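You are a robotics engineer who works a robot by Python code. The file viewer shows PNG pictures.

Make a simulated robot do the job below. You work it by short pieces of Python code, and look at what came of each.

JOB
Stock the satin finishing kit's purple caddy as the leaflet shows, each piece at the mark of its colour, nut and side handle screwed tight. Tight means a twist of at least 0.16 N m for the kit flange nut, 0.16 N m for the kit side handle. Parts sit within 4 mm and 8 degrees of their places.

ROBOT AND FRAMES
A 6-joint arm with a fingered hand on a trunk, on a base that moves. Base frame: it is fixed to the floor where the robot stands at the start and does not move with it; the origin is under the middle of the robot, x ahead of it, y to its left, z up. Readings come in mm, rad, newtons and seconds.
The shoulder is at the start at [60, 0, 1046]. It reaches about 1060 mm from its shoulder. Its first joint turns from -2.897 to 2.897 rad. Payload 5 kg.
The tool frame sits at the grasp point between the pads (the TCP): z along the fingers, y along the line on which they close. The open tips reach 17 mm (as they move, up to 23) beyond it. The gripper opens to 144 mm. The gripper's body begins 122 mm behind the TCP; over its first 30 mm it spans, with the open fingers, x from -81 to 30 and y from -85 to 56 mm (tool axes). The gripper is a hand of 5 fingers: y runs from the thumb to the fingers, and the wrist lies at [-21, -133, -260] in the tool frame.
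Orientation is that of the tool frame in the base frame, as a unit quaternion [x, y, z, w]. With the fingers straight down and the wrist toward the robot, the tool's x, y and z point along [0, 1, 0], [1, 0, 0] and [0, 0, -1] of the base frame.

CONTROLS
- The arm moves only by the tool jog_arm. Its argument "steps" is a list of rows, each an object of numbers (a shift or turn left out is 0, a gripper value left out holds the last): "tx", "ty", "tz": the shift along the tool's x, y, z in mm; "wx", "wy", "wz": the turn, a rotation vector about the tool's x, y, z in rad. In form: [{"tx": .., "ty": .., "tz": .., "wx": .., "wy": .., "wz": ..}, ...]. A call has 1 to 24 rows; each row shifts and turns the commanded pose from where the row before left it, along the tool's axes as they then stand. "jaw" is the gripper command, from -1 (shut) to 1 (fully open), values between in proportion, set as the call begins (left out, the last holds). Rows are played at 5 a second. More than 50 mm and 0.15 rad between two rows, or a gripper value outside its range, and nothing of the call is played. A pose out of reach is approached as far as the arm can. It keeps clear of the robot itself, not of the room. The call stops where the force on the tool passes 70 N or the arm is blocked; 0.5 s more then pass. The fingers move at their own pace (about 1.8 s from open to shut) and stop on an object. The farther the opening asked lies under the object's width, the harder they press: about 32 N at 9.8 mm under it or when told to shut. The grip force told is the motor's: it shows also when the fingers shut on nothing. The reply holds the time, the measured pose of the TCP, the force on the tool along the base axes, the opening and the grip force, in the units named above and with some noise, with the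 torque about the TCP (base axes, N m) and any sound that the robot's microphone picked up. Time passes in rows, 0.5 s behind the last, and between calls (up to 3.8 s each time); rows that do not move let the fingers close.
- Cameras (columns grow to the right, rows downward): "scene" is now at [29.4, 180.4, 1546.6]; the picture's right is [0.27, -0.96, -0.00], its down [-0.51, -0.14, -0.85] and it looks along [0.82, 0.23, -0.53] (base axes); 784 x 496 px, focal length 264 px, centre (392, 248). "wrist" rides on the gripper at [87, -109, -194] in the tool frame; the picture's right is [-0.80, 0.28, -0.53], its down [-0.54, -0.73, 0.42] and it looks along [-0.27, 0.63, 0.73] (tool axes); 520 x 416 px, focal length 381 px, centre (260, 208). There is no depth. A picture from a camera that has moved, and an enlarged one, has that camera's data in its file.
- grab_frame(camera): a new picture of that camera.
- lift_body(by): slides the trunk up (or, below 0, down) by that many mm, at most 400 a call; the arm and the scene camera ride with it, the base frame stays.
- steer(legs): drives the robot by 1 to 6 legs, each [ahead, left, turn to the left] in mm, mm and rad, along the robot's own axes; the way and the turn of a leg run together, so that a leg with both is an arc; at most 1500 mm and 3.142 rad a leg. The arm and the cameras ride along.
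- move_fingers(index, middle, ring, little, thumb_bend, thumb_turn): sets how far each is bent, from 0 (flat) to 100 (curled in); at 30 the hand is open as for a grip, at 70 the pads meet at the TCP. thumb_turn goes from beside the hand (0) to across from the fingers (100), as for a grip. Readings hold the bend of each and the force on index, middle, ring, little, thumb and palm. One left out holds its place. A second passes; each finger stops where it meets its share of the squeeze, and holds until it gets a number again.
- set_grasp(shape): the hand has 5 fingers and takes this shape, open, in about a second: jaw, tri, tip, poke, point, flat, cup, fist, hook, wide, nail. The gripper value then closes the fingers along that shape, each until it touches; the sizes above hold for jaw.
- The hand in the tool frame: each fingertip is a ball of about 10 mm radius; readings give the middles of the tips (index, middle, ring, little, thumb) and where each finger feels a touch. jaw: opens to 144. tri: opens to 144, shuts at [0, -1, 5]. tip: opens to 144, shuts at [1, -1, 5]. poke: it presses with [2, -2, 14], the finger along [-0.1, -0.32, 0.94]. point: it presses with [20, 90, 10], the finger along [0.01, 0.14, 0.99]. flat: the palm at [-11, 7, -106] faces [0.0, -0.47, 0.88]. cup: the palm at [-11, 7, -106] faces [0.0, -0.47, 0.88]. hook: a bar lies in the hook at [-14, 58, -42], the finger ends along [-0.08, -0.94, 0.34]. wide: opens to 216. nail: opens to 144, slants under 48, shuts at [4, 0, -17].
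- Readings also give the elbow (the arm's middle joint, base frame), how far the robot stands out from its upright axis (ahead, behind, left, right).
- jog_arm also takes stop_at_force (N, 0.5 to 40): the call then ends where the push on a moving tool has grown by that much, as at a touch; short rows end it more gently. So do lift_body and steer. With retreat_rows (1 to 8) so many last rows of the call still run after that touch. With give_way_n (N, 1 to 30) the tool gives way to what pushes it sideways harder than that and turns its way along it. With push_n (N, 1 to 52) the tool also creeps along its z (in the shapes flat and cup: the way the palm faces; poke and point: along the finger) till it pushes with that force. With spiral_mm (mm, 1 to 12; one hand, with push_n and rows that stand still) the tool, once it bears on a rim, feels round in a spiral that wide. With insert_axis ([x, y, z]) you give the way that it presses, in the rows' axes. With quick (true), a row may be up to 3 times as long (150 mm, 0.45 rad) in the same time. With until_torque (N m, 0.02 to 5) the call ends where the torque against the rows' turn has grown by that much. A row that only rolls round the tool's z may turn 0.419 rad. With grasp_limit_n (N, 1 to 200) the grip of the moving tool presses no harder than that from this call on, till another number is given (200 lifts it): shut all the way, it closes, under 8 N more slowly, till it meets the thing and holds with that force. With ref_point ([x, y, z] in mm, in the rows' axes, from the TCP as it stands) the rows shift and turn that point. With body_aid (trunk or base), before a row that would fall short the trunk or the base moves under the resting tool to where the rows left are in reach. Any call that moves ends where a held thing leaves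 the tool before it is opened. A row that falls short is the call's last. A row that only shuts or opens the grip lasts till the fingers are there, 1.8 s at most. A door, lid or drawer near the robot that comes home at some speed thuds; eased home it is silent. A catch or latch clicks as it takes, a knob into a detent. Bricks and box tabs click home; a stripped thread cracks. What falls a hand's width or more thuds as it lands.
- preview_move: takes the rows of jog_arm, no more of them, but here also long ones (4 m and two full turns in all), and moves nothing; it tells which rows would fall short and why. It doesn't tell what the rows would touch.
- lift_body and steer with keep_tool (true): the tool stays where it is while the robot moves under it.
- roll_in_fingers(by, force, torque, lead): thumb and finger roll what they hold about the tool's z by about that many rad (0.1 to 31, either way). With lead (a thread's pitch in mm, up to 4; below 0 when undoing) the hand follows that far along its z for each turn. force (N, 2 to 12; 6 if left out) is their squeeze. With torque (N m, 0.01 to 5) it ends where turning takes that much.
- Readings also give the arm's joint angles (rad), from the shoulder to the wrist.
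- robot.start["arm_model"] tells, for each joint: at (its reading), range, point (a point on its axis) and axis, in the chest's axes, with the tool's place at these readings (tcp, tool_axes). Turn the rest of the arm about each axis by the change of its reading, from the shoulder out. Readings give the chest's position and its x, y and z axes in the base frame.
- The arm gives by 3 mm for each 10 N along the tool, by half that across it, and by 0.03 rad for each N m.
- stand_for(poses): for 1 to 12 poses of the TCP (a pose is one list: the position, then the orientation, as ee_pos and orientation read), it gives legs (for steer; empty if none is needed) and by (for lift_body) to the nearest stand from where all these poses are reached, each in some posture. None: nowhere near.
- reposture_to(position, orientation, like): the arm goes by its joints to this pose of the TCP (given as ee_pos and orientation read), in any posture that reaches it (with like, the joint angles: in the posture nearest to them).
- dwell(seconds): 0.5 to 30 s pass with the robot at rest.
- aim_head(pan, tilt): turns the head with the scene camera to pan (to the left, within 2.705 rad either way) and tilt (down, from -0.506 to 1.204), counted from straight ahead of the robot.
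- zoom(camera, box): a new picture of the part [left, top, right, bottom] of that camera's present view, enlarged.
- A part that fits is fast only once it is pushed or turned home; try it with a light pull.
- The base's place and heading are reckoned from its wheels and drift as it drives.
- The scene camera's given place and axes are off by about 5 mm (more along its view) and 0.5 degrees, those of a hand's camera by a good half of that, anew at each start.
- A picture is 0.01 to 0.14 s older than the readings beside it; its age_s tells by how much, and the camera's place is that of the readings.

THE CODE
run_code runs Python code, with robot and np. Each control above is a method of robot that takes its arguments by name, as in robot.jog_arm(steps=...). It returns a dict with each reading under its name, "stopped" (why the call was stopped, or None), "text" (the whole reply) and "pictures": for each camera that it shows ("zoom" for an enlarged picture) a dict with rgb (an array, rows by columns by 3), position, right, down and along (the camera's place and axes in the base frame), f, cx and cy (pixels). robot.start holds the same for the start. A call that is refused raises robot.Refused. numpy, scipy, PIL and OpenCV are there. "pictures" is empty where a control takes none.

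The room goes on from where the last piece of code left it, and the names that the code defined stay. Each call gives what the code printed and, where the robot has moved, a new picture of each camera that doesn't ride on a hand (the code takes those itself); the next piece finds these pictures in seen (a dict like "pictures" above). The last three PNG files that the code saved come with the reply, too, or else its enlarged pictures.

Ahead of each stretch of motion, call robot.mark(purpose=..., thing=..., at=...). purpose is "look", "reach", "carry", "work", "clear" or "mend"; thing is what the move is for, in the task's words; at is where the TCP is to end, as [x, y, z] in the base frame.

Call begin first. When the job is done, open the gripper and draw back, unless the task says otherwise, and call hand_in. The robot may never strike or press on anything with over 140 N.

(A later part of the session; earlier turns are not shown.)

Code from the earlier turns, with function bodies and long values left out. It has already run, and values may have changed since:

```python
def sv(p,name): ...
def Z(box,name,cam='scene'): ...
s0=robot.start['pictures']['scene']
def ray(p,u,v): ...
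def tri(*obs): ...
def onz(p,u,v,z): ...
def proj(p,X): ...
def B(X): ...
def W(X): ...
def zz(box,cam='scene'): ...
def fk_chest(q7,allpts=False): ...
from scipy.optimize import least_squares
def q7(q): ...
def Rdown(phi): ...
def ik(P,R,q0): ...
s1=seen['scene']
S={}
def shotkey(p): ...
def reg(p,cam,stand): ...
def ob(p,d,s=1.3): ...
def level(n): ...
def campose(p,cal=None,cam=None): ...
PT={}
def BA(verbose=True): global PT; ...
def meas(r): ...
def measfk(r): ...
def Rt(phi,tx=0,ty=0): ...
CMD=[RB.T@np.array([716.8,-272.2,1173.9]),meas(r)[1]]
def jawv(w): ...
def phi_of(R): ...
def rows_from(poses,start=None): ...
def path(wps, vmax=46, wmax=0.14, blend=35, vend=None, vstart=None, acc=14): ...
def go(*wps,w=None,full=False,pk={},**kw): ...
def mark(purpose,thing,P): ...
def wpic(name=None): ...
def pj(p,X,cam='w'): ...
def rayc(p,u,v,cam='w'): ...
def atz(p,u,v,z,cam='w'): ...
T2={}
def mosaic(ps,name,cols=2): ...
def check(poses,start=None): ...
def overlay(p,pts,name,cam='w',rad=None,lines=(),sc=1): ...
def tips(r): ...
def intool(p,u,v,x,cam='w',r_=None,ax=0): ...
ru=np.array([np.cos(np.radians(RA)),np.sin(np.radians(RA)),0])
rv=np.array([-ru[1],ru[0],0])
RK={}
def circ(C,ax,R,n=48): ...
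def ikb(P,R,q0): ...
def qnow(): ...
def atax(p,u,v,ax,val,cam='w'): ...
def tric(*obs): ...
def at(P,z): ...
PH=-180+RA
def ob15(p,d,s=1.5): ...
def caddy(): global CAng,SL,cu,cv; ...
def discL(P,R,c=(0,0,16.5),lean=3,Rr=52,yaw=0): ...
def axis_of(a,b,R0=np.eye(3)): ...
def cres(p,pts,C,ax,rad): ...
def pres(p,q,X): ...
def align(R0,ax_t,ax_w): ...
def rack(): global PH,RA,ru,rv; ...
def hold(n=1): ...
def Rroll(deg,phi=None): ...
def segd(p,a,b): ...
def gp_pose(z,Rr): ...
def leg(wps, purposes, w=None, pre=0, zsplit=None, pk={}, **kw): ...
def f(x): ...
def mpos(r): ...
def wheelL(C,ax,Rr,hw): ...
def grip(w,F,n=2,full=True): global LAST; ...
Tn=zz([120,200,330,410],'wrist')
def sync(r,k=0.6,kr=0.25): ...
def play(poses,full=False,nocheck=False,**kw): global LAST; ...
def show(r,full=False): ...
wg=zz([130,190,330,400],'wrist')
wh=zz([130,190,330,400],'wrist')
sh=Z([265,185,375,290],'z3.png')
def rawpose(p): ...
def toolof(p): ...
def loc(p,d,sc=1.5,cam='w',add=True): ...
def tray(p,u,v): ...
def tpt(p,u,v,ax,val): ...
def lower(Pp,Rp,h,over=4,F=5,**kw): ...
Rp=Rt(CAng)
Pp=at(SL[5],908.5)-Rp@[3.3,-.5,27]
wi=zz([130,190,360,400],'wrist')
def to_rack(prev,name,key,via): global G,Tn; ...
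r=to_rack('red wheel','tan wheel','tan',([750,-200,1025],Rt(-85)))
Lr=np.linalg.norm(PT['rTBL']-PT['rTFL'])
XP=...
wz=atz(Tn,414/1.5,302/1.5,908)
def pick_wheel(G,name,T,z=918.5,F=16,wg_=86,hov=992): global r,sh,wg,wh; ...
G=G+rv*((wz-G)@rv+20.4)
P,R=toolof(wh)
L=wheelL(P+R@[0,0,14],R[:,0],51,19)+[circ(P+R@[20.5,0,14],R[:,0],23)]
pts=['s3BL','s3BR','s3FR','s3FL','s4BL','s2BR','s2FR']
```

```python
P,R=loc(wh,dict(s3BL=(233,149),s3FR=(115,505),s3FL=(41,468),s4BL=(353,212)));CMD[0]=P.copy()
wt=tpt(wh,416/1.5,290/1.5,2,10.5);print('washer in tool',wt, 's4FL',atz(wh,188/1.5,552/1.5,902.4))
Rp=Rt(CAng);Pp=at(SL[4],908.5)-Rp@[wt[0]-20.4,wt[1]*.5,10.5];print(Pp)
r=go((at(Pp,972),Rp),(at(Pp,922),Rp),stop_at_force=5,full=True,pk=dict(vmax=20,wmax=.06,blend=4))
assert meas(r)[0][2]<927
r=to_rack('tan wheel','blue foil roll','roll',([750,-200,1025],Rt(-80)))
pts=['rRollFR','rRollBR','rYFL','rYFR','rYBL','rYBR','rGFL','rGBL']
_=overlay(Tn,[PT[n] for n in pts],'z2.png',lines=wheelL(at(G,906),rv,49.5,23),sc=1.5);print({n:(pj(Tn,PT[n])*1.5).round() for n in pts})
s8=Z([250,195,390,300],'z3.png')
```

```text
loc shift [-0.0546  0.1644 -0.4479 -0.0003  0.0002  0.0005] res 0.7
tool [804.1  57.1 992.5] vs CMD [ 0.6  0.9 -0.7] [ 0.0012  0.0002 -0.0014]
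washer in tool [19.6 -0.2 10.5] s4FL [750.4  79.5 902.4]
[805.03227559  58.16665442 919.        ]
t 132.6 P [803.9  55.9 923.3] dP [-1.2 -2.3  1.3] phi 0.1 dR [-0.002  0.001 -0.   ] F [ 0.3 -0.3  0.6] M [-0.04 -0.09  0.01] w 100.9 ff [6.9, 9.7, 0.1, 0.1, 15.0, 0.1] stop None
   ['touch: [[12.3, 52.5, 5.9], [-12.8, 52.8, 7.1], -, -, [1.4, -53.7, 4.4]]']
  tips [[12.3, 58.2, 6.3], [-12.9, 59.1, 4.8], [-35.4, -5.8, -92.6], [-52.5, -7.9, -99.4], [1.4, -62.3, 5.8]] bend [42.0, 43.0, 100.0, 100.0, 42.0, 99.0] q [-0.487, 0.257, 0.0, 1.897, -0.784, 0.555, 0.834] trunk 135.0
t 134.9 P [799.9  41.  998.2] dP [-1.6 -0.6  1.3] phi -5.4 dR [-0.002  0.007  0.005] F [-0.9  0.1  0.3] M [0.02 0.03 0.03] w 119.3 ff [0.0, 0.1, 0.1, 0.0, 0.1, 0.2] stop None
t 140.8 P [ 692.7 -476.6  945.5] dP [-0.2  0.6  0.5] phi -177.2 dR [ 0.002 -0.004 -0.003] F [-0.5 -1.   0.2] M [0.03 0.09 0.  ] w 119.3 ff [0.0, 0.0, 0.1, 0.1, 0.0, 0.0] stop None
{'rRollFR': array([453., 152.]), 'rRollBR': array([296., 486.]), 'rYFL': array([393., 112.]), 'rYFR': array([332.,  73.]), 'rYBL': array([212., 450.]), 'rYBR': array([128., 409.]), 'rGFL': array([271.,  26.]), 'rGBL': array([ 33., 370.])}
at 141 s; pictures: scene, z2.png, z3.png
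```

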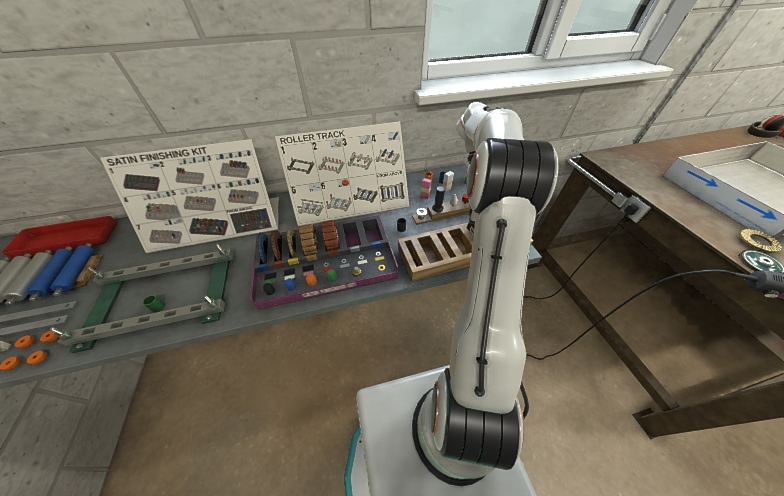

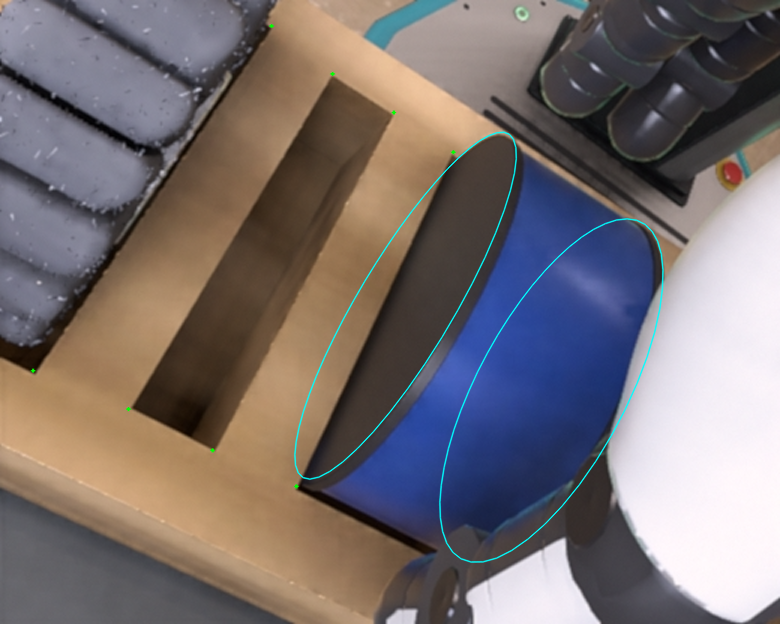

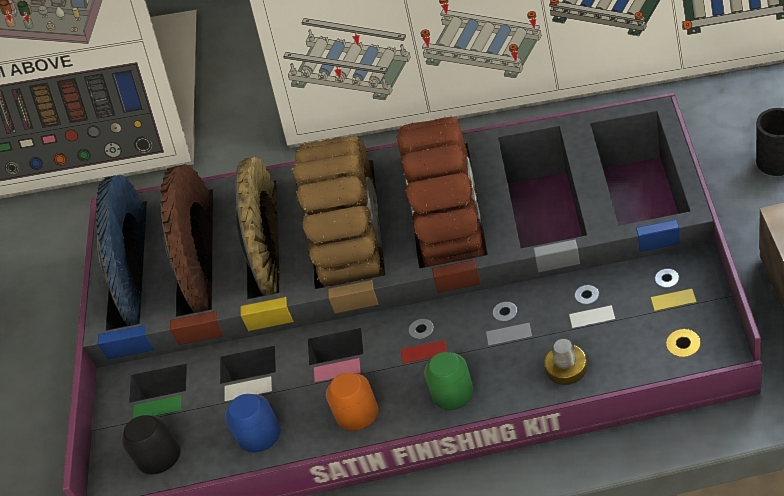

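```python
P,R=loc(Tn,dict(rYFL=(394,113),rYFR=(333,73),rYBL=(212,451),rYBR=(130,408),rRollBR=(297,488),rGBL=(35,372)),add=False);CMD[0]=P.copy()
edge=np.array([(505,131),(516,165),(497,240),(455,320),(405,395),(350,455),(312,478)])/1.5
def f(x): return np.r_[cres(Tn,edge,at(G,x[2])+ru*x[0]-rv*x[1],rv,x[3]),(x[2]-x[3]-856.7)*2,(x[3]-49)*.5]
s=least_squares(f,[0,23,906,49]);print(s.x.round(2),np.abs(s.fun).max())
G=G-rv*(s.x[1]-23)+ru*s.x[0];RollR=s.x[3]
pick_wheel(G,'blue foil roll',SL[7],z=917,F=22,wg_=82,hov=985)
P,R=toolof(wh);L=wheelL(P+R@[0,0,11],R[:,0],RollR,23)
overlay(sh,[],'z3.png','s',lines=L[:2],sc=1.5)
pts=['s6BL','s6BR','s6FR','s7BL','s5BR','s5FR'];_=overlay(wh,[PT[n] for n in pts],'z2.png',lines=L,sc=1.5);print({n:(pj(wh,PT[n])*1.5).round() for n in pts})
```

```text
loc shift [-0.2321 -0.2223 -0.0363 -0.     -0.0001  0.    ] res 0.8
tool [ 694.3 -475.6  944.6] vs CMD [ 1.5  1.2 -0.7] [ 0.0036 -0.0019 -0.0029]
[ -0.48  22.78 906.15  49.44] 0.4624938121623539
t 142.3 P [ 688.5 -479.2  916.6] dP [-3.9 -2.2 -0.4] phi -177.2 dR [-0.001  0.003 -0.002] F [-0.7  0.4 -0.3] M [-0.02  0.01 -0.01] w 119.3 ff [0.0, 0.1, 0.1, 0.0, 0.1, 0.0] stop None
t 143.8 P [ 688.9 -479.3  917.1] dP [-3.5 -2.3  0.1] phi -177.2 dR [ 0.     0.004 -0.002] F [ 2.2 -0.1  0.1] M [-0.03 -0.04  0.  ] w 93.3 ff [8.9, 10.4, 0.0, 0.0, 21.1, 0.0] stop None
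   ['mean force: [0.77, 0.04, 0.12]', 'touch: [[11.8, 50.0, 5.7], [-12.4, 50.3, 4.8], -, -, [0.5, -48.9, 4.4]]']
  tips [[11.7, 56.2, 5.9], [-12.5, 57.3, 4.9], [-35.3, -9.6, -88.6], [-50.8, -8.7, -96.2], [-0.2, -58.5, 4.1]] bend [44.0, 44.0, 99.0, 100.0, 45.0, 99.0] q [0.403, 0.66, 0.0, 1.306, -1.051, 2.192, 1.939] trunk 135.0
t 147.4 P [ 744.5 -326.7 1057.3] dP [-5.2 -2.2 -0.1] phi -96.9 dR [ 0.001 -0.006  0.   ] F [-0.5  0.  -3.3] M [-0.01 -0.02 -0.05] w 93.3 ff [9.5, 11.2, 0.0, 0.0, 20.5, 0.0] stop None
   ['touch: [[11.5, 49.8, 6.0], [-11.8, 50.4, 4.7], -, -, [0.6, -49.0, 4.9]]']
  tips [[11.7, 56.2, 5.9], [-12.3, 57.8, 4.5], [-36.3, -7.5, -93.1], [-52.1, -6.1, -100.0], [0.3, -57.0, 3.9]] bend [44.0, 44.0, 100.0, 100.0, 45.0, 99.0] q [-0.01, 0.18, 0.0, 1.653, -1.173, 1.724, 1.292] trunk 135.0
t 151.0 P [ 803.6 -143.7  985.5] dP [-1.2 -0.5  0.5] phi 0.1 dR [ 0.002  0.003 -0.   ] F [-0.1 -0.2 -2.2] M [-0.03  0.02  0.01] w 93.3 ff [9.4, 11.0, 0.0, 0.0, 20.7, 0.0] stop None
   ['touch: [[12.2, 50.0, 6.3], [-12.1, 50.2, 5.1], -, -, [0.5, -49.1, 4.8]]']
  tips [[11.7, 56.2, 5.9], [-12.3, 57.8, 4.5], [-36.3, -7.5, -93.1], [-52.1, -6.1, -100.0], [0.3, -57.0, 3.9]] bend [44.0, 44.0, 100.0, 100.0, 45.0, 99.0] q [-0.068, 0.04, 0.0, 2.004, -0.202, 0.527, -0.024] trunk 135.0
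{'s6BL': array([172.,  84.]), 's6BR': array([299., 162.]), 's6FR': array([113., 499.]), 's7BL': array([357., 207.]), 's5BR': array([105.,  42.]), 's5FR': array([-149.,  371.])}
at 151 s; pictures: scene, z3.png, z2.png
```

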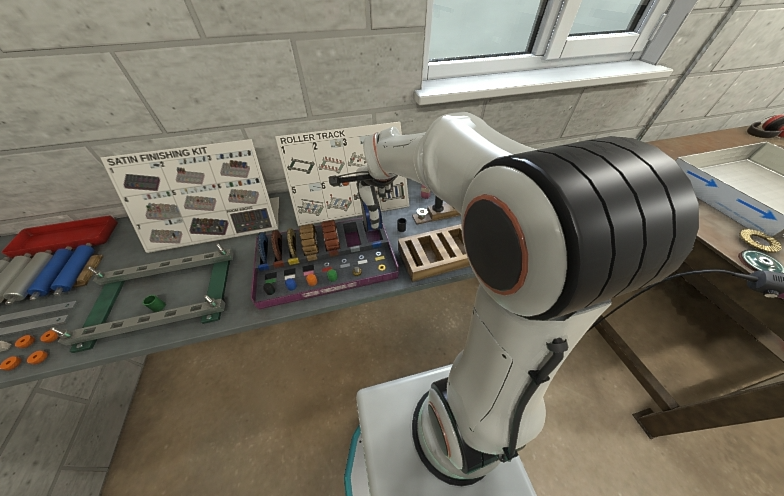

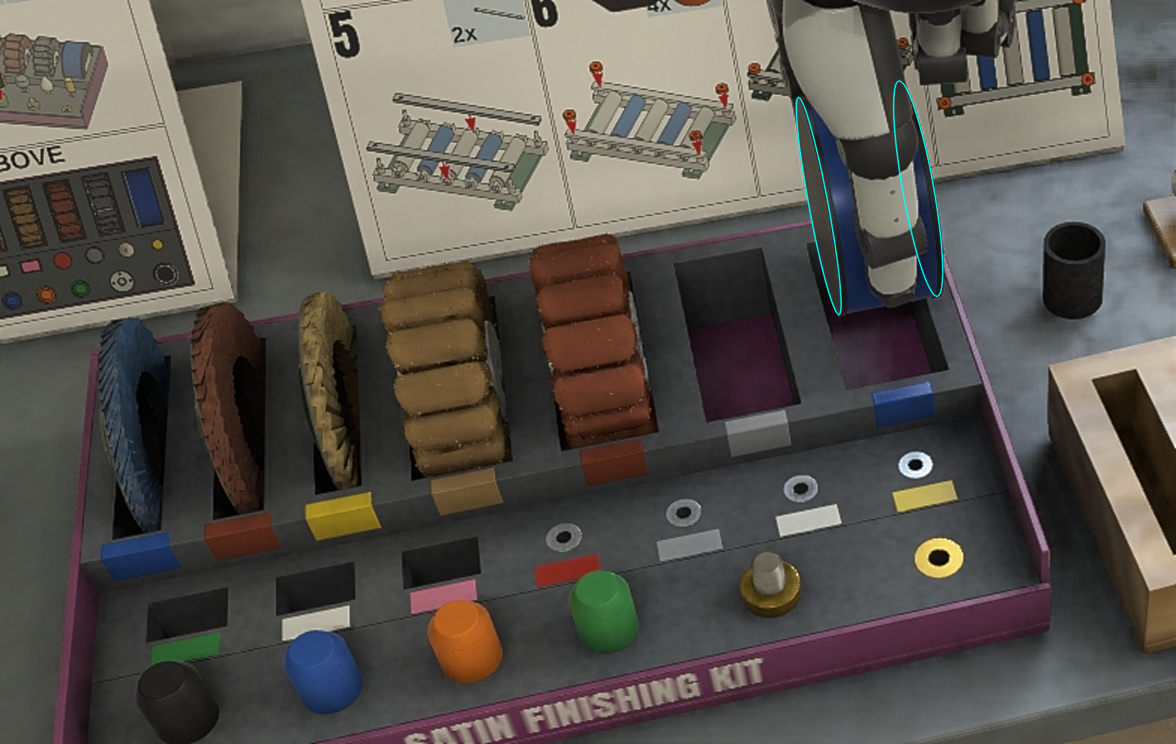

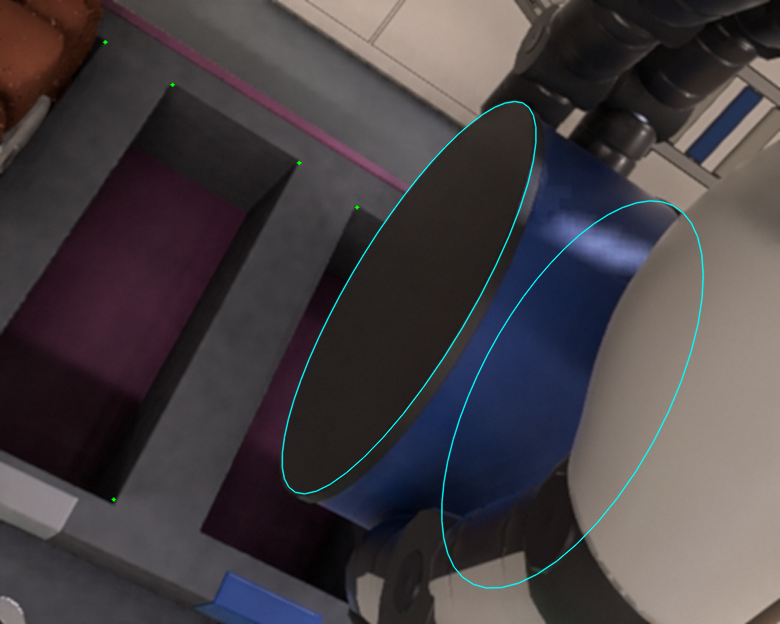

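```python
P,R=loc(wh,dict(s6BL=(171,84),s6BR=(300,163),s6FR=(115,502),s7BL=(357,206),s5BR=(106,40)));CMD[0]=P.copy()
fl=atz(wh,200/1.5,529/1.5,902.4);print('s7FL',fl,PT['s7BL'],PT['s7BR'],PT['s7FR'])
T=(PT['s7BL']+PT['s7BR']+PT['s7FR']+fl)/4
Rp=Rt(CAng);Pp=at(T,906.5)-Rp@[0,0.3,11];print(Pp)
r=go((at(Pp,972),Rp),(at(Pp,922),Rp),stop_at_force=5,full=True,pk=dict(vmax=20,wmax=.06,blend=4))
assert meas(r)[0][2]<927
r=to_rack('blue foil roll','grey wheel','grey',([750,-350,1025],Rt(-80)))
pts=['rGFR','rGBR','rkFRt','rGBL']
_=overlay(Tn,[PT[n] for n in pts],'z2.png',lines=wheelL(at(G,908),rv,51,19),sc=1.5);print({n:(pj(Tn,PT[n])*1.5).round() for n in pts})
s8=Z([250,195,390,300],'z3.png')
```

```text
loc shift [-0.5076 -0.0224  0.9058 -0.0003  0.0002  0.0004] res 0.9
tool [ 803.2 -143.1  984. ] vs CMD [-0.9  0.4 -1.3] [0.     0.0035 0.0002]
s7FL [ 753.9 -118.5  902.4] [ 855.71316424 -119.12588651  902.3774016 ] [ 855.96191909 -167.15129573  902.3457556 ] [ 754.01638769 -167.55868947  902.38401084]
[ 804.59786817 -143.08446619  917.5       ]
t 152.7 P [ 803.4 -143.2  966.4] dP [-1.2 -0.1 44.4] phi 0.1 dR [ 0.001  0.004 -0.   ] F [ 0.4 -0.3 -1. ] M [-0.02 -0.03  0.03] w 93.2 ff [9.2, 12.0, 0.0, 0.1, 21.0, 0.1] stop stopped in row 2: the force on the tool changed by as much as was asked; the commanded pose now lies on the row's line, as far along as the tool got
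   ['touch: [[12.5, 50.4, 6.1], [-12.0, 50.9, 5.3], -, -, [-0.8, -48.5, 5.0]]']
  tips [[11.7, 56.2, 5.9], [-12.3, 57.8, 4.5], [-36.3, -7.5, -93.1], [-52.1, -6.1, -100.0], [0.3, -57.0, 3.9]] bend [44.0, 44.0, 100.0, 100.0, 45.0, 99.0] q [-0.068, 0.063, 0.0, 2.026, -0.197, 0.471, -0.002] trunk 135.0
Traceback (most recent call last):
  File "code67", line 6, in <module>
    assert meas(r)[0][2]<927
           ^^^^^^^^^^^^^^^^^
AssertionError
at 153 s; pictures: scene
```

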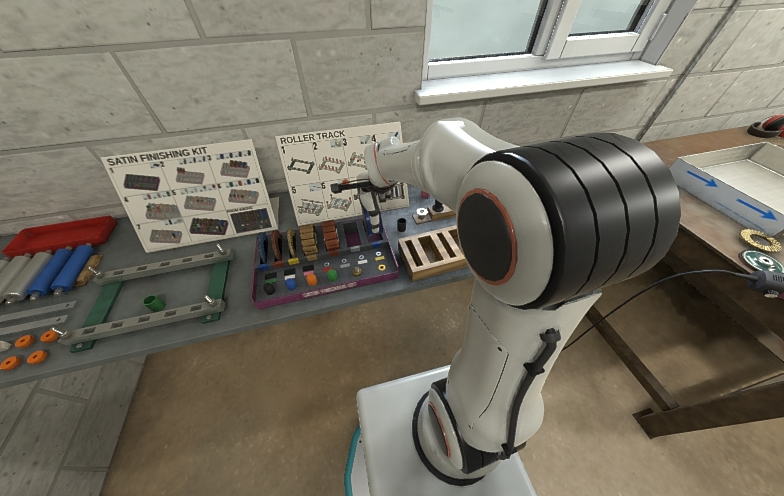

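```python
wh=zz([100,170,330,400],'wrist');reg(wh,'w',1);sh=zz([345,205,405,260]);reg(sh,'s',1)
P,R=toolof(wh);L=wheelL(P+R@[0,0,11],R[:,0],RollR,23)
overlay(sh,[PT['s7FR'],fl],'z3.png','s',sc=1.5)
_=overlay(wh,[PT[n] for n in pts]+[fl],'z2.png',lines=L[:1],sc=1.5);print({n:(pj(wh,PT[n])*1.5).round() for n in pts},P)
```

```text
{'s6BL': array([189.,  60.]), 's6BR': array([321., 143.]), 's6FR': array([130., 495.]), 's7BL': array([381., 190.]), 's5BR': array([119.,  15.]), 's5FR': array([-148.,  358.])} [ 804.50691846 -142.92283714  966.59705446]
at 153 s; pictures: z3.png, z2.png
```

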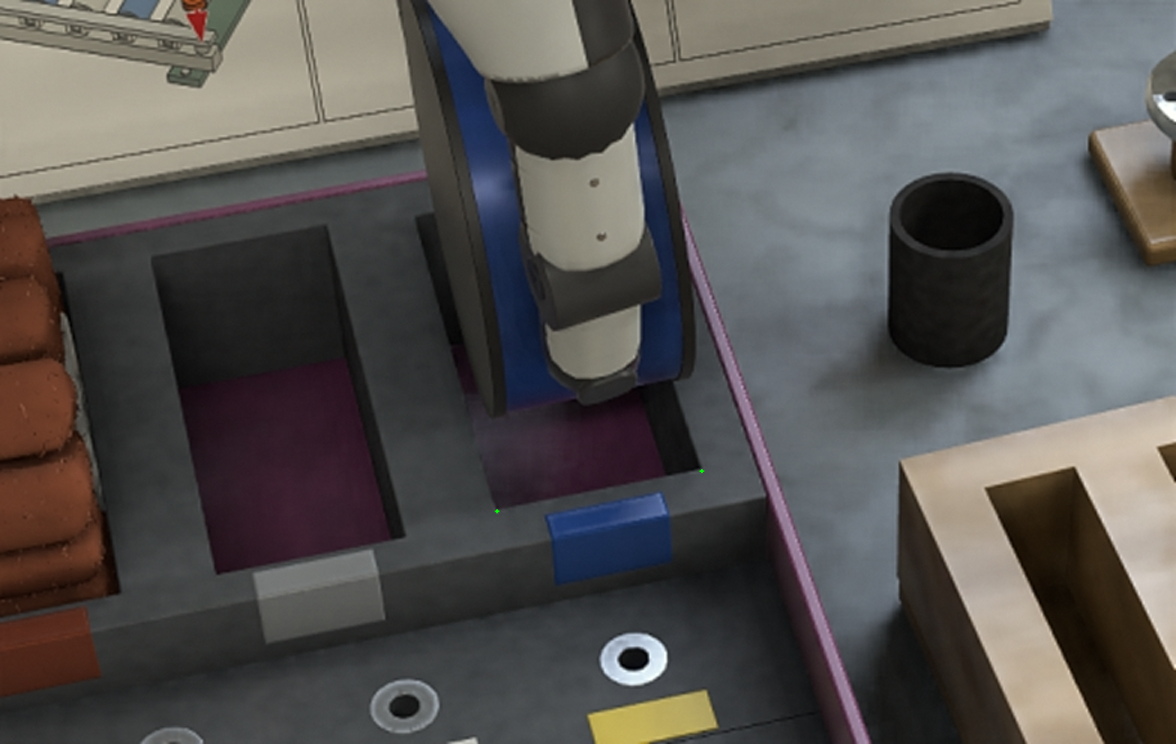

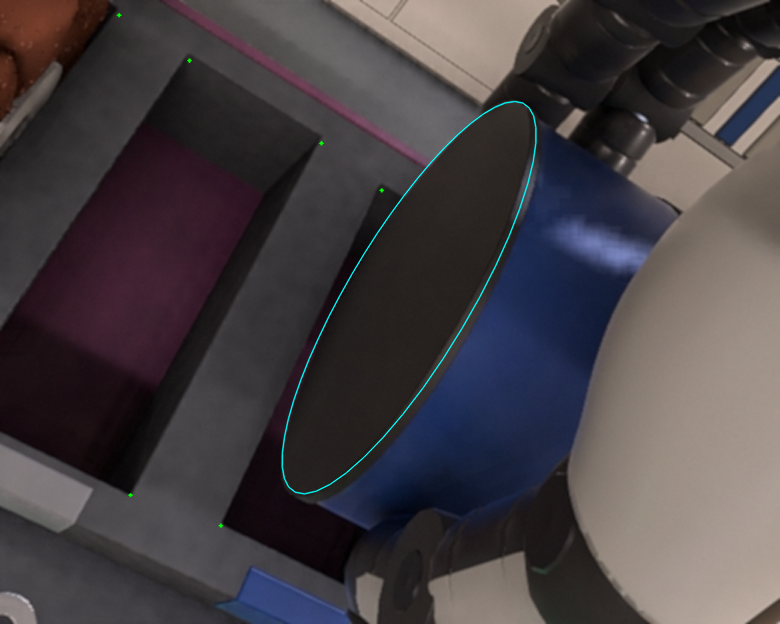

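```python
PT['s7FL']=fl
P,R=loc(wh,dict(s6BL=(189,54),s6BR=(322,138),s6FR=(131,494),s7BL=(381,184),s7FL=(221,523),s5BR=(117,7)))
loc(sh,dict(s6BL=(151,257),s6BR=(328,225),s6FR=(405,537),s7FL=(496,511),s7FR=(703,470),s7BL=(416,216),hY=(633,659),hW=(404,706),s5FR=(120,594)),1.5,'s')
ew=np.array([(516,101),(534,135),(522,210),(487,295),(440,370),(385,440),(330,487),(296,491),(283,450),(305,360),(360,255),(420,175),(475,120)])/1.5
el=np.array([(402,10),(425,170),(450,290),(475,380),(492,414)])/1.5;er=np.array([(640,30),(668,130),(688,250),(694,340),(686,377)])/1.5
def f(x):
    C=P+R@x[:3];a=axis_of(x[3],x[4],R);return np.r_[cres(wh,ew,C+a*x[6],a,x[5]),cres(sh,el,C+a*x[6],a,x[5]),cres(sh,er,C-a*x[6],a,x[5]),(x[5]-49.4)]
s=least_squares(f,[0,0,11,0,0,49.4,23]);print(s.x.round(2),np.abs(s.fun).max(),np.degrees(s.x[3:5]))
C=P+R@s.x[:3];a=axis_of(s.x[3],s.x[4],R);print('centre',C,'axis',a,'bottom L',min(circ(C+a*s.x[6],a,s.x[5]),key=lambda p:p[2]),'bottom R',min(circ(C-a*s.x[6],a,s.x[5]),key=lambda p:p[2]),T)
```

```text
loc shift [-0.6678  1.1308  1.9591 -0.0012  0.0004  0.0004] res 1.1
tool [ 804.5 -143.7  964.3] vs CMD [-0.1 -0.6 -2.1] [0.0027 0.0029 0.0006]
loc shift [-0.3373 -0.3876  1.1073 -0.0007  0.0005  0.0002] res 1.2
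[-0.64  1.02 12.72 -0.   -0.01 49.64 22.81] 0.9617735794772938 [-0.23891682 -0.57302099]
centre [ 805.48860207 -144.32034549  951.56478395] axis [-0.01105268  0.99991391  0.00707251] bottom L [ 805.23262042 -121.16219369  902.08716861] bottom R [ 805.73682276 -166.77637939  901.76453426] [ 804.89786776 -143.08396793  902.37679201]
at 153 s; pictures: none, as the robot has not moved
```

```python
CMD[0]=P.copy();Rp=align(CMD[1],axis_of(s.x[3],s.x[4])*0.7+np.array([.3,0,0]),cv);Pp=P+(at(T,0)-at(C,0))+cv*0.3;print(Pp)
r=go((at(Pp,966),Rp),(at(Pp,921.5),Rp),stop_at_force=5,full=True,pk=dict(vmax=20,wmax=.06,blend=2,vstart=1.5))
wh=zz([100,170,330,400],'wrist');sv(wh,'z1.png')
```

```text
[ 803.90827441 -142.17995162  964.28793069]
t 153.8 P [ 801.1 -143.2  964.8] dP [-2.8 -1.  43.3] phi -0.4 dR [ 0.002 -0.005  0.001] F [0.7 1.2 0.8] M [-0.02 -0.02  0.02] w 93.2 ff [9.3, 12.1, 0.0, 0.1, 21.2, 0.0] stop stopped in row 2: the force on the tool changed by as much as was asked; the commanded pose now lies on the row's line, as far along as the tool got
   ['touch: [[11.6, 50.0, 6.0], [-12.6, 49.9, 5.8], -, -, [0.2, -49.0, 4.5]]']
  tips [[11.7, 56.2, 5.9], [-12.3, 57.8, 4.5], [-36.3, -7.5, -93.1], [-52.1, -6.1, -100.0], [1.2, -56.9, 3.9]] bend [44.0, 44.0, 100.0, 100.0, 45.0, 99.0] q [-0.08, 0.061, 0.0, 2.03, -0.251, 0.473, 0.056] trunk 135.0
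at 154 s; pictures: scene, z1.png
```

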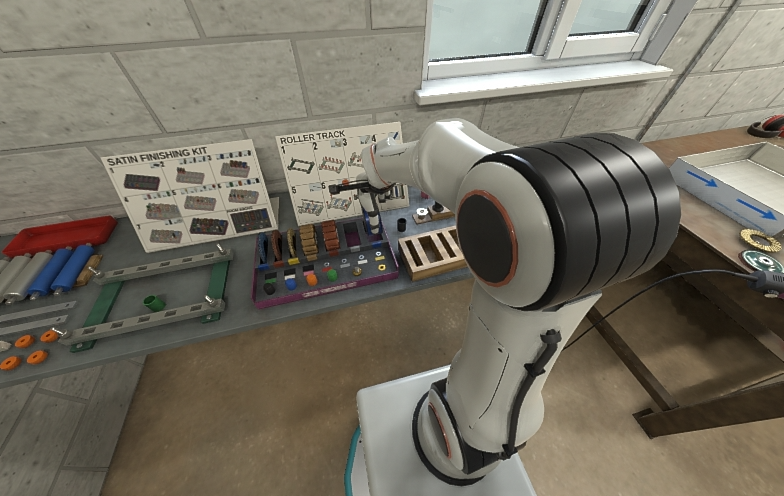

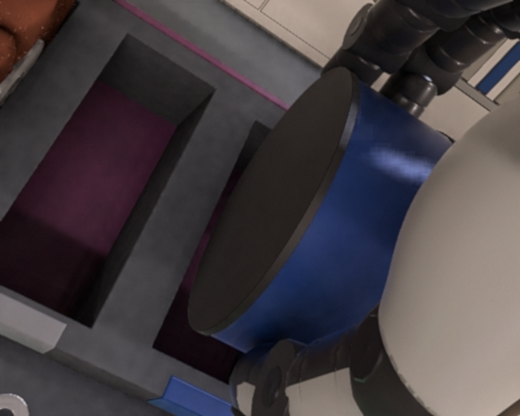

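```python
reg(wh,'w',1)
P,R=loc(wh,dict(s6BL=(128,34),s6BR=(216,90),s6FR=(91,327),s7BL=(256,120),s7FL=(151,346)),1)
C=P+R@s.x[:3];a=axis_of(s.x[3],s.x[4],R);print('centre',C,'axis',a,'bottom L',min(circ(C+a*s.x[6],a,s.x[5]),key=lambda p:p[2]),'bottom R',min(circ(C-a*s.x[6],a,s.x[5]),key=lambda p:p[2]),T)
_=overlay(wh,[],'z2.png',lines=[circ(C+a*s.x[6],a,s.x[5])],sc=1.5)
print(path([(at(Pp,966),Rp),(at(Pp,921.5),Rp)],vmax=20,wmax=.06,blend=2,vstart=1.5)[0][0],CMD[0])
```

```text
loc shift [-0.3497  0.3608 -0.0962 -0.0005 -0.0001  0.0003] res 1.0
tool [ 803.3 -142.5  963.8] vs CMD [-1.   0.8 -0. ] [ 0.0021 -0.0089  0.006 ]
centre [ 804.33580401 -143.31505077  951.03710529] axis [-0.00382983  0.9999777  -0.0054705 ] bottom L [ 804.24948922 -120.77805713  901.27289718] bottom R [ 804.42419886 -166.39515316  901.52245088] [ 804.89786776 -143.08396793  902.37679201]
[ 803.90827441 -142.17995162  962.13139219] [ 804.34544606 -143.31598604  963.76517863]
at 154 s; pictures: z2.png
```

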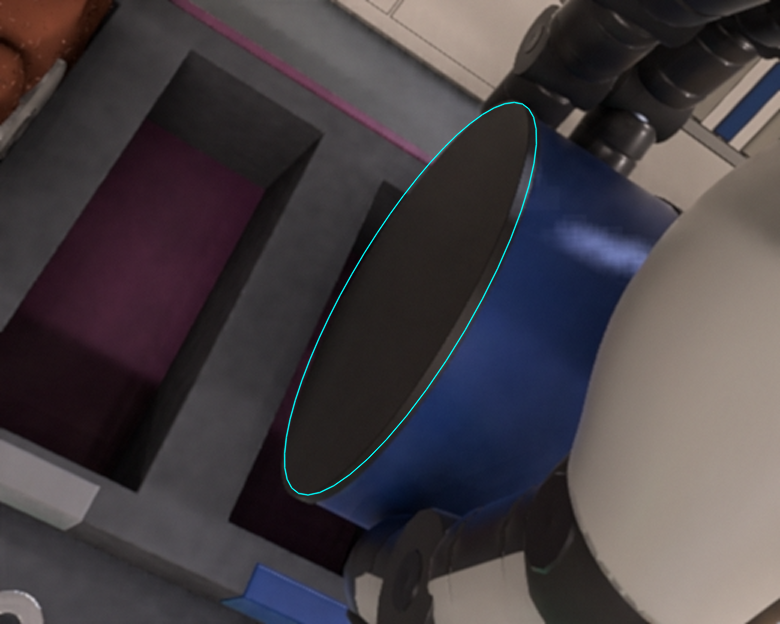

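```python
CMD[:]=[P.copy(),R.copy()]
Pp=P+cv*1.0+cu*0.4
ps=[(at(P,P[2]+3),R),(at(Pp,P[2]+3),R)]+[(at(Pp,z),R) for z in (P[2]-3,945,921.5)]
r=play(ps,stop_at_force=6,full=True)
wh=zz([100,170,330,400],'wrist');sv(wh,'z1.png')
```

```text
t 156.4 P [ 804.  -142.3  923.4] dP [ 0.2 -0.8  1.9] phi -0.5 dR [-0.002  0.002  0.002] F [-0.5  1.2 -0.8] M [-0.01 -0.12  0.  ] w 92.8 ff [10.1, 13.0, 0.0, 0.0, 21.1, 0.0] stop None
   ['touch: [[12.2, 49.4, 6.4], [-13.1, 51.3, 7.1], -, -, [-0.8, -48.6, 4.6]]']
  tips [[11.7, 56.2, 5.9], [-11.9, 57.5, 6.1], [-35.2, -6.8, -93.0], [-51.4, -7.5, -101.3], [-0.3, -56.7, 4.7]] bend [44.0, 44.0, 100.0, 100.0, 45.0, 100.0] q [-0.08, 0.12, 0.0, 2.073, -0.262, 0.354, 0.134] trunk 135.0
at 156 s; pictures: scene, z1.png
```

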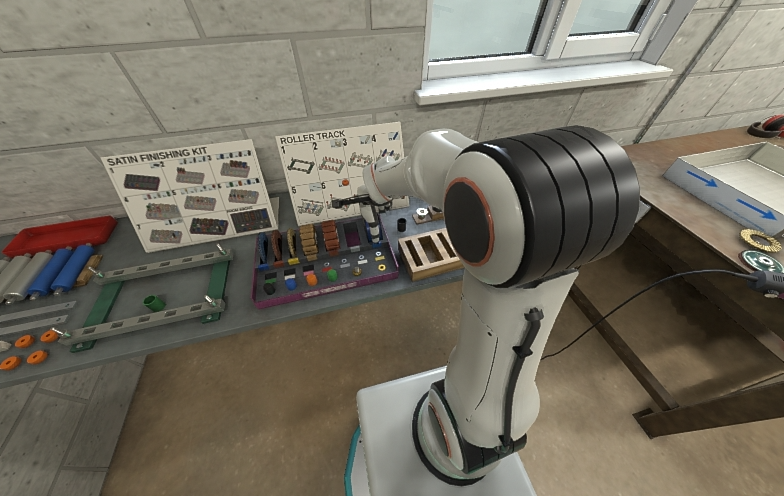

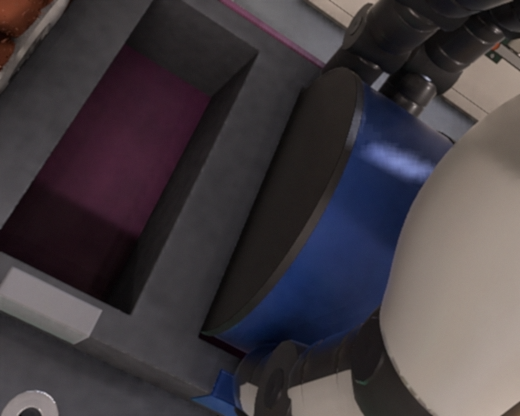

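```python
CMD[1]=CMD[1]
r=to_rack('blue foil roll','grey wheel','grey',([750,-350,1025],Rt(-80)))
pts=['rGFR','rGBR','rkFRt','rGBL']
_=overlay(Tn,[PT[n] for n in pts],'z2.png',lines=wheelL(at(G,908),rv,51,19),sc=1.5);print({n:(pj(Tn,PT[n])*1.5).round() for n in pts})
s8=Z([250,195,400,300],'z3.png')
```

```text
t 158.9 P [ 800.3 -157.4  998.5] dP [-0.  -2.5  1.6] phi -5.1 dR [-0.004  0.005 -0.001] F [0.8 0.2 0.3] M [-0.04 -0.    0.  ] w 118.6 ff [0.1, 0.0, 0.0, 0.0, 0.1, 0.0] stop None
t 163.9 P [ 698.  -586.6  942.7] dP [-0.5  0.8 -2.3] phi -177.2 dR [-0.003 -0.005 -0.002] F [ 0.1 -0.1 -0.7] M [ 0.01 -0.03  0.02] w 118.6 ff [0.0, 0.1, 0.1, 0.1, 0.1, 0.1] stop None
{'rGFR': array([468., 148.]), 'rGBR': array([307., 502.]), 'rkFRt': array([441.,  82.]), 'rGBL': array([465., 582.])}
at 164 s; pictures: scene, z2.png, z3.png
```

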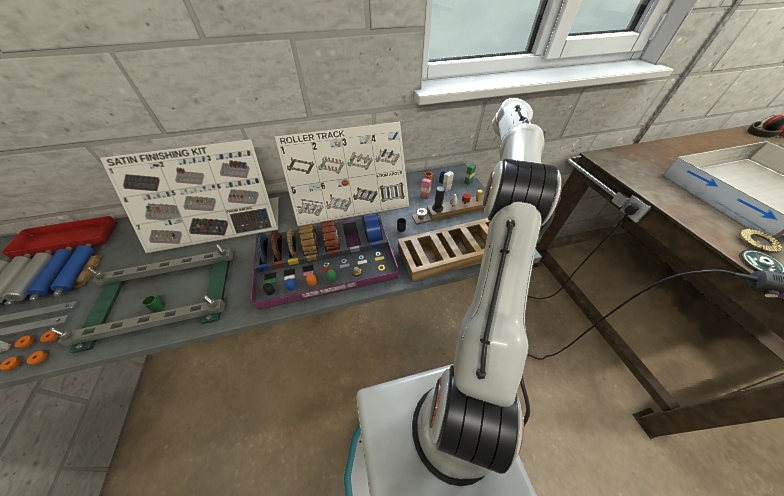

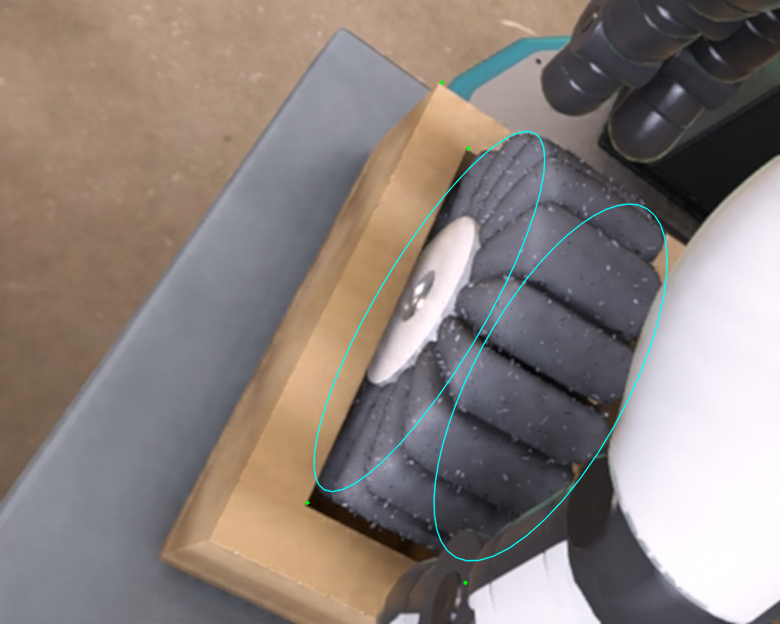

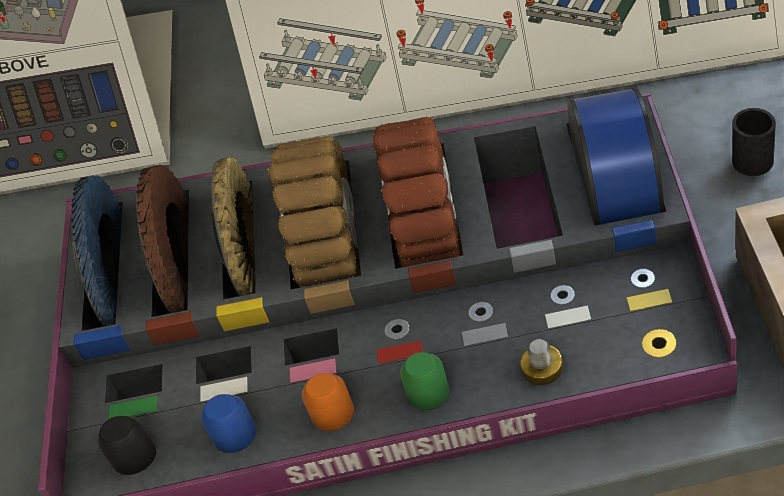

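```python
P,R=loc(Tn,dict(rGFR=(469,149),rGBR=(306,504),rkFRt=(441,83)),add=False);CMD[0]=0.5*(P+CMD[0])
wz=atz(Tn,417/1.5,297/1.5,908);print('washer',(wz-G)@rv,(wz-G)@ru)
G=G+rv*((wz-G)@rv+20.4)
pick_wheel(G,'grey wheel',SL[6],hov=985)
P,R=toolof(wh);L=wheelL(P+R@[0,0,11],R[:,0],51,19)+[circ(P+R@[20.5,0,11],R[:,0],23)]
overlay(sh,[],'z3.png','s',lines=L[:2],sc=1.5)
pts=['s5BL','s5BR','s5FR','s6BL','s4BR'];_=overlay(wh,[PT[n] for n in pts],'z2.png',lines=L,sc=1.5);print({n:(pj(wh,PT[n])*1.5).round() for n in pts})
```

```text
loc shift [ 0.0113 -0.2338  0.2947  0.0002 -0.0001 -0.0001] res 0.5
tool [ 700.2 -586.7  943.1] vs CMD [ 2.   0.2 -0.6] [-0.0015 -0.0036 -0.0024]
washer -21.163171302807534 0.7298377974020682
t 165.3 P [ 697.8 -590.3  918.7] dP [-0.7 -2.2  0.2] phi -177.2 dR [ 0.002 -0.004 -0.003] F [-0.1 -0.4  1.1] M [ 0.02 -0.01  0.02] w 118.6 ff [0.0, 0.0, 0.1, 0.0, 0.1, 0.1] stop None
t 166.8 P [ 697.8 -590.3  918.8] dP [-0.7 -2.2  0.3] phi -177.2 dR [ 0.005 -0.003 -0.002] F [ 0.4 -1.4 -0.5] M [ 0.01  0.01 -0.04] w 101.4 ff [6.4, 8.4, 0.0, 0.0, 14.7, 0.0] stop None
   ['mean force: [0.1, 0.06, 0.14]', 'touch: [[11.7, 53.6, 5.8], [-12.3, 53.3, 6.4], -, -, [-1.2, -52.1, 3.9]]']
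  tips [[11.3, 61.1, 6.7], [-11.6, 60.4, 5.8], [-34.2, -8.4, -88.8], [-51.0, -9.9, -96.5], [0.6, -60.4, 3.8]] bend [42.0, 42.0, 100.0, 100.0, 43.0, 99.0] q [0.548, 0.857, 0.0, 0.97, -1.229, 2.342, 1.662] trunk 135.0
t 170.5 P [ 749.9 -329.  1056.5] dP [-2.3 -1.9 -0.5] phi -92.6 dR [-0.003  0.004 -0.003] F [-0.   0.2 -1.8] M [-0.01  0.02 -0.02] w 100.9 ff [7.0, 8.2, 0.0, 0.2, 15.2, 0.0] stop None
   ['touch: [[13.4, 53.2, 6.1], [-11.5, 52.5, 6.4], -, -, [1.2, -52.8, 4.3]]']
  tips [[11.3, 61.1, 6.7], [-13.7, 59.7, 6.0], [-36.5, -7.1, -92.6], [-52.9, -7.1, -101.0], [0.0, -60.7, 4.9]] bend [42.0, 42.0, 100.0, 100.0, 43.0, 99.0] q [-0.005, 0.161, 0.0, 1.679, -1.157, 1.651, 1.274] trunk 135.0
t 174.4 P [803.5 -75.9 986.2] dP [-1.5 -1.1  1.2] phi -0.1 dR [-0.001  0.006  0.003] F [ 1.2 -0.6 -1.9] M [-0.01  0.05  0.05] w 99.8 ff [6.8, 8.8, 0.0, 0.0, 15.8, 0.0] stop None
   ['touch: [[12.8, 53.0, 6.2], [-12.0, 52.2, 6.4], -, -, [-0.5, -52.0, 4.6]]']
  tips [[12.2, 58.9, 6.1], [-11.6, 60.0, 5.3], [-35.7, -5.7, -93.4], [-52.9, -7.1, -101.0], [-1.3, -60.2, 4.7]] bend [42.0, 42.0, 100.0, 100.0, 43.0, 99.0] q [-0.22, 0.063, 0.0, 1.972, -0.408, 0.56, 0.265] trunk 135.0
{'s5BL': array([172.,  87.]), 's5BR': array([300., 164.]), 's5FR': array([116., 503.]), 's6BL': array([360., 202.]), 's4BR': array([106.,  46.])}
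at 174 s; pictures: scene, z3.png, z2.png
```

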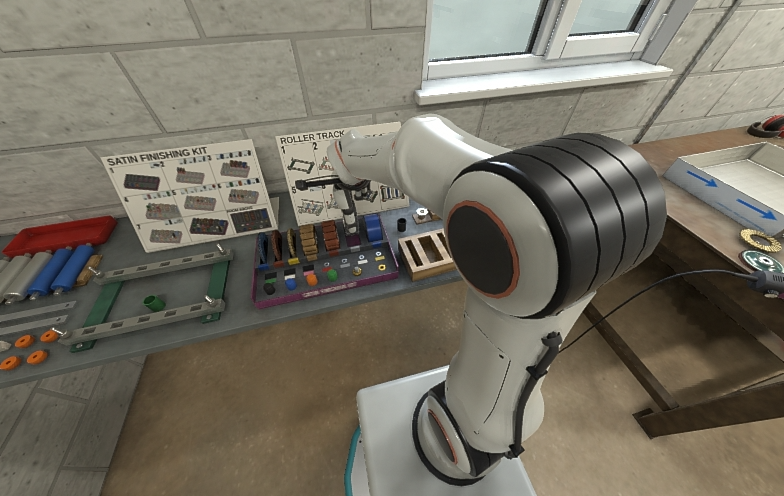

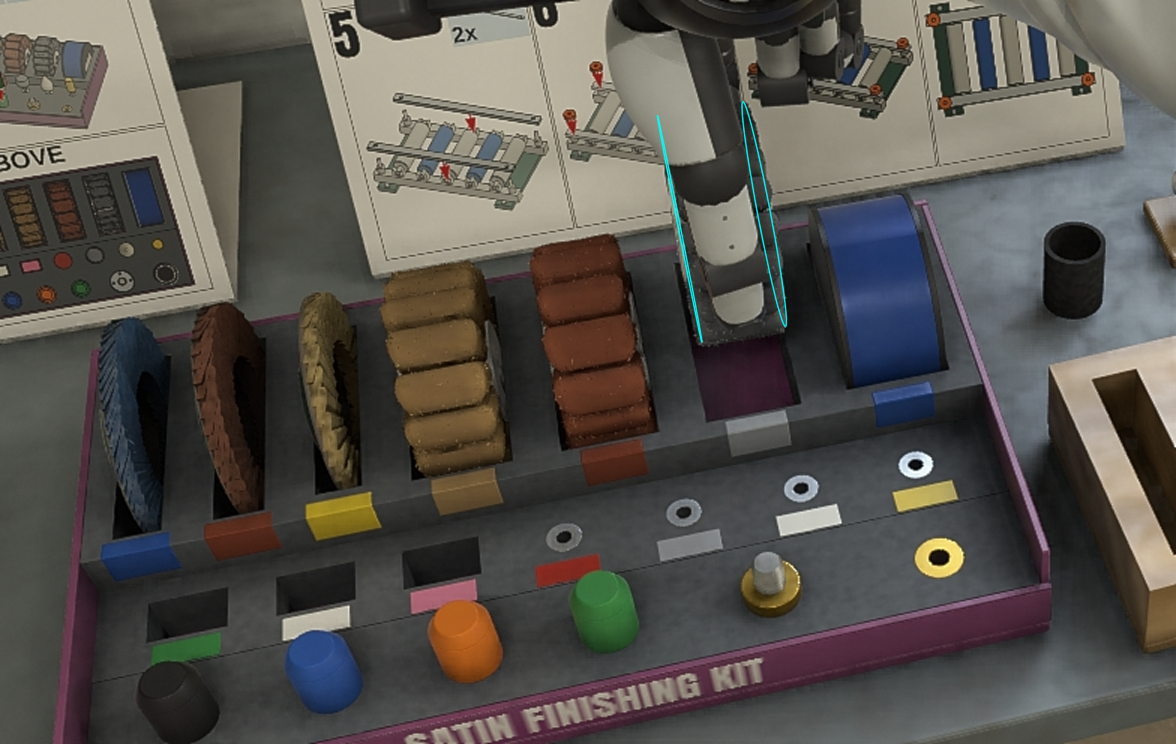

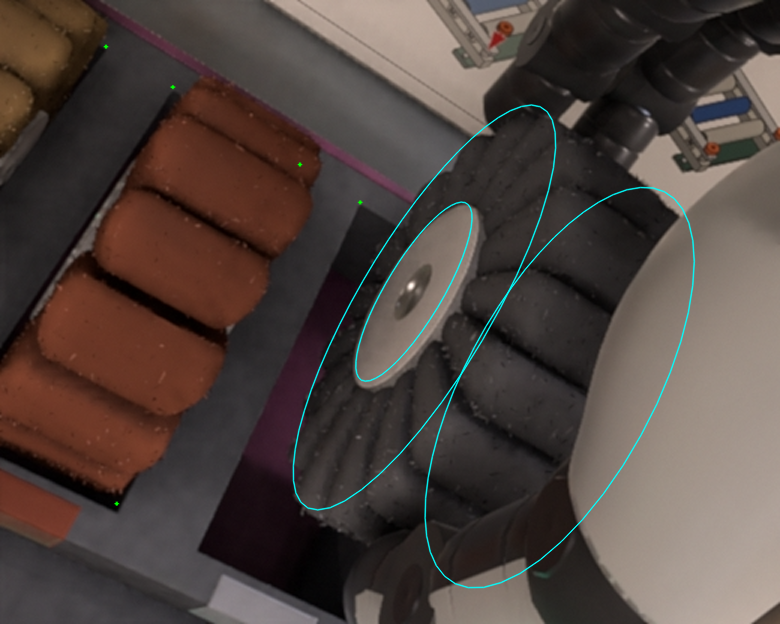

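```python
PT['s6FL']=PT['s6FR']+cv*43.8
P,R=loc(wh,dict(s5BL=(173,92),s5FR=(119,512),s6BL=(360,206),s6FL=(198,550)),add=False);CMD[0]=P.copy()
wt=tpt(wh,413/1.5,292/1.5,2,10.8);print('washer in tool',wt)
Rp=Rt(CAng);Pp=at(SL[6],908.5)-Rp@[wt[0]-20.4,wt[1]*.5,10.5];print(Pp)
r=play([(at(Pp,P[2]-4),Rp)]+[(at(Pp,z),Rp) for z in (962,942,922)],stop_at_force=5,full=True)
print('sill',tric((s0,490,182),(s1,415,93)),tric((s0,493,191),(s1,418,104)),'leaflet top R',tric((s0,478,202),(s1,401,122)))
print('pink',tric((T2['e'],135,114),(S['we'],420,51),(S['small'],203,139)))
sv(S['we'],'z1.png')
wi=zz([100,170,330,400],'wrist');sv(wi,'z2.png');sb=Z([405,158,490,215],'z3.png');reg(sb,'s',1)
```

```text
loc shift [-0.6021 -1.4175  0.7031  0.0005  0.0002  0.001 ] res 0.7
tool [804.4 -75.2 985.6] vs CMD [ 0.3  0.3 -0.1] [0.0012 0.0038 0.0016]
washer in tool [20.  -0.9 10.8]
[805.38680357 -74.42438991 919.        ]
t 177.4 P [805.2 -75.7 924.8] dP [-0.2 -1.3  2.8] phi 0.5 dR [-0.005  0.003 -0.006] F [ 0.3  3.3 -0.1] M [ 0.04 -0.04  0.1 ] w 99.6 ff [7.4, 8.6, 0.1, 0.1, 15.9, 0.0] stop None
   ['touch: [[13.4, 52.7, 7.0], [-12.1, 53.2, 6.6], -, -, [0.3, -51.8, 4.4]]']
  tips [[12.2, 58.9, 6.1], [-11.6, 60.0, 5.3], [-35.7, -5.7, -93.4], [-52.9, -7.1, -101.0], [0.1, -60.3, 4.4]] bend [42.0, 42.0, 100.0, 100.0, 43.0, 99.0] q [-0.218, 0.141, 0.0, 2.046, -0.466, 0.386, 0.417] trunk 135.0
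sill (array([1186.9, -397.7, 1165.7]), [0.1, 0.1]) (array([1141.9, -396.1, 1142.6]), [2.2, 2.2]) leaflet top R (array([1119.5, -327. , 1100.6]), [1.3, 1.3])
pink (array([ 981. , -382.3,  942.7]), [5.7, 6.1, 2.3])
at 177 s; pictures: scene, z1.png, z2.png, z3.png
```

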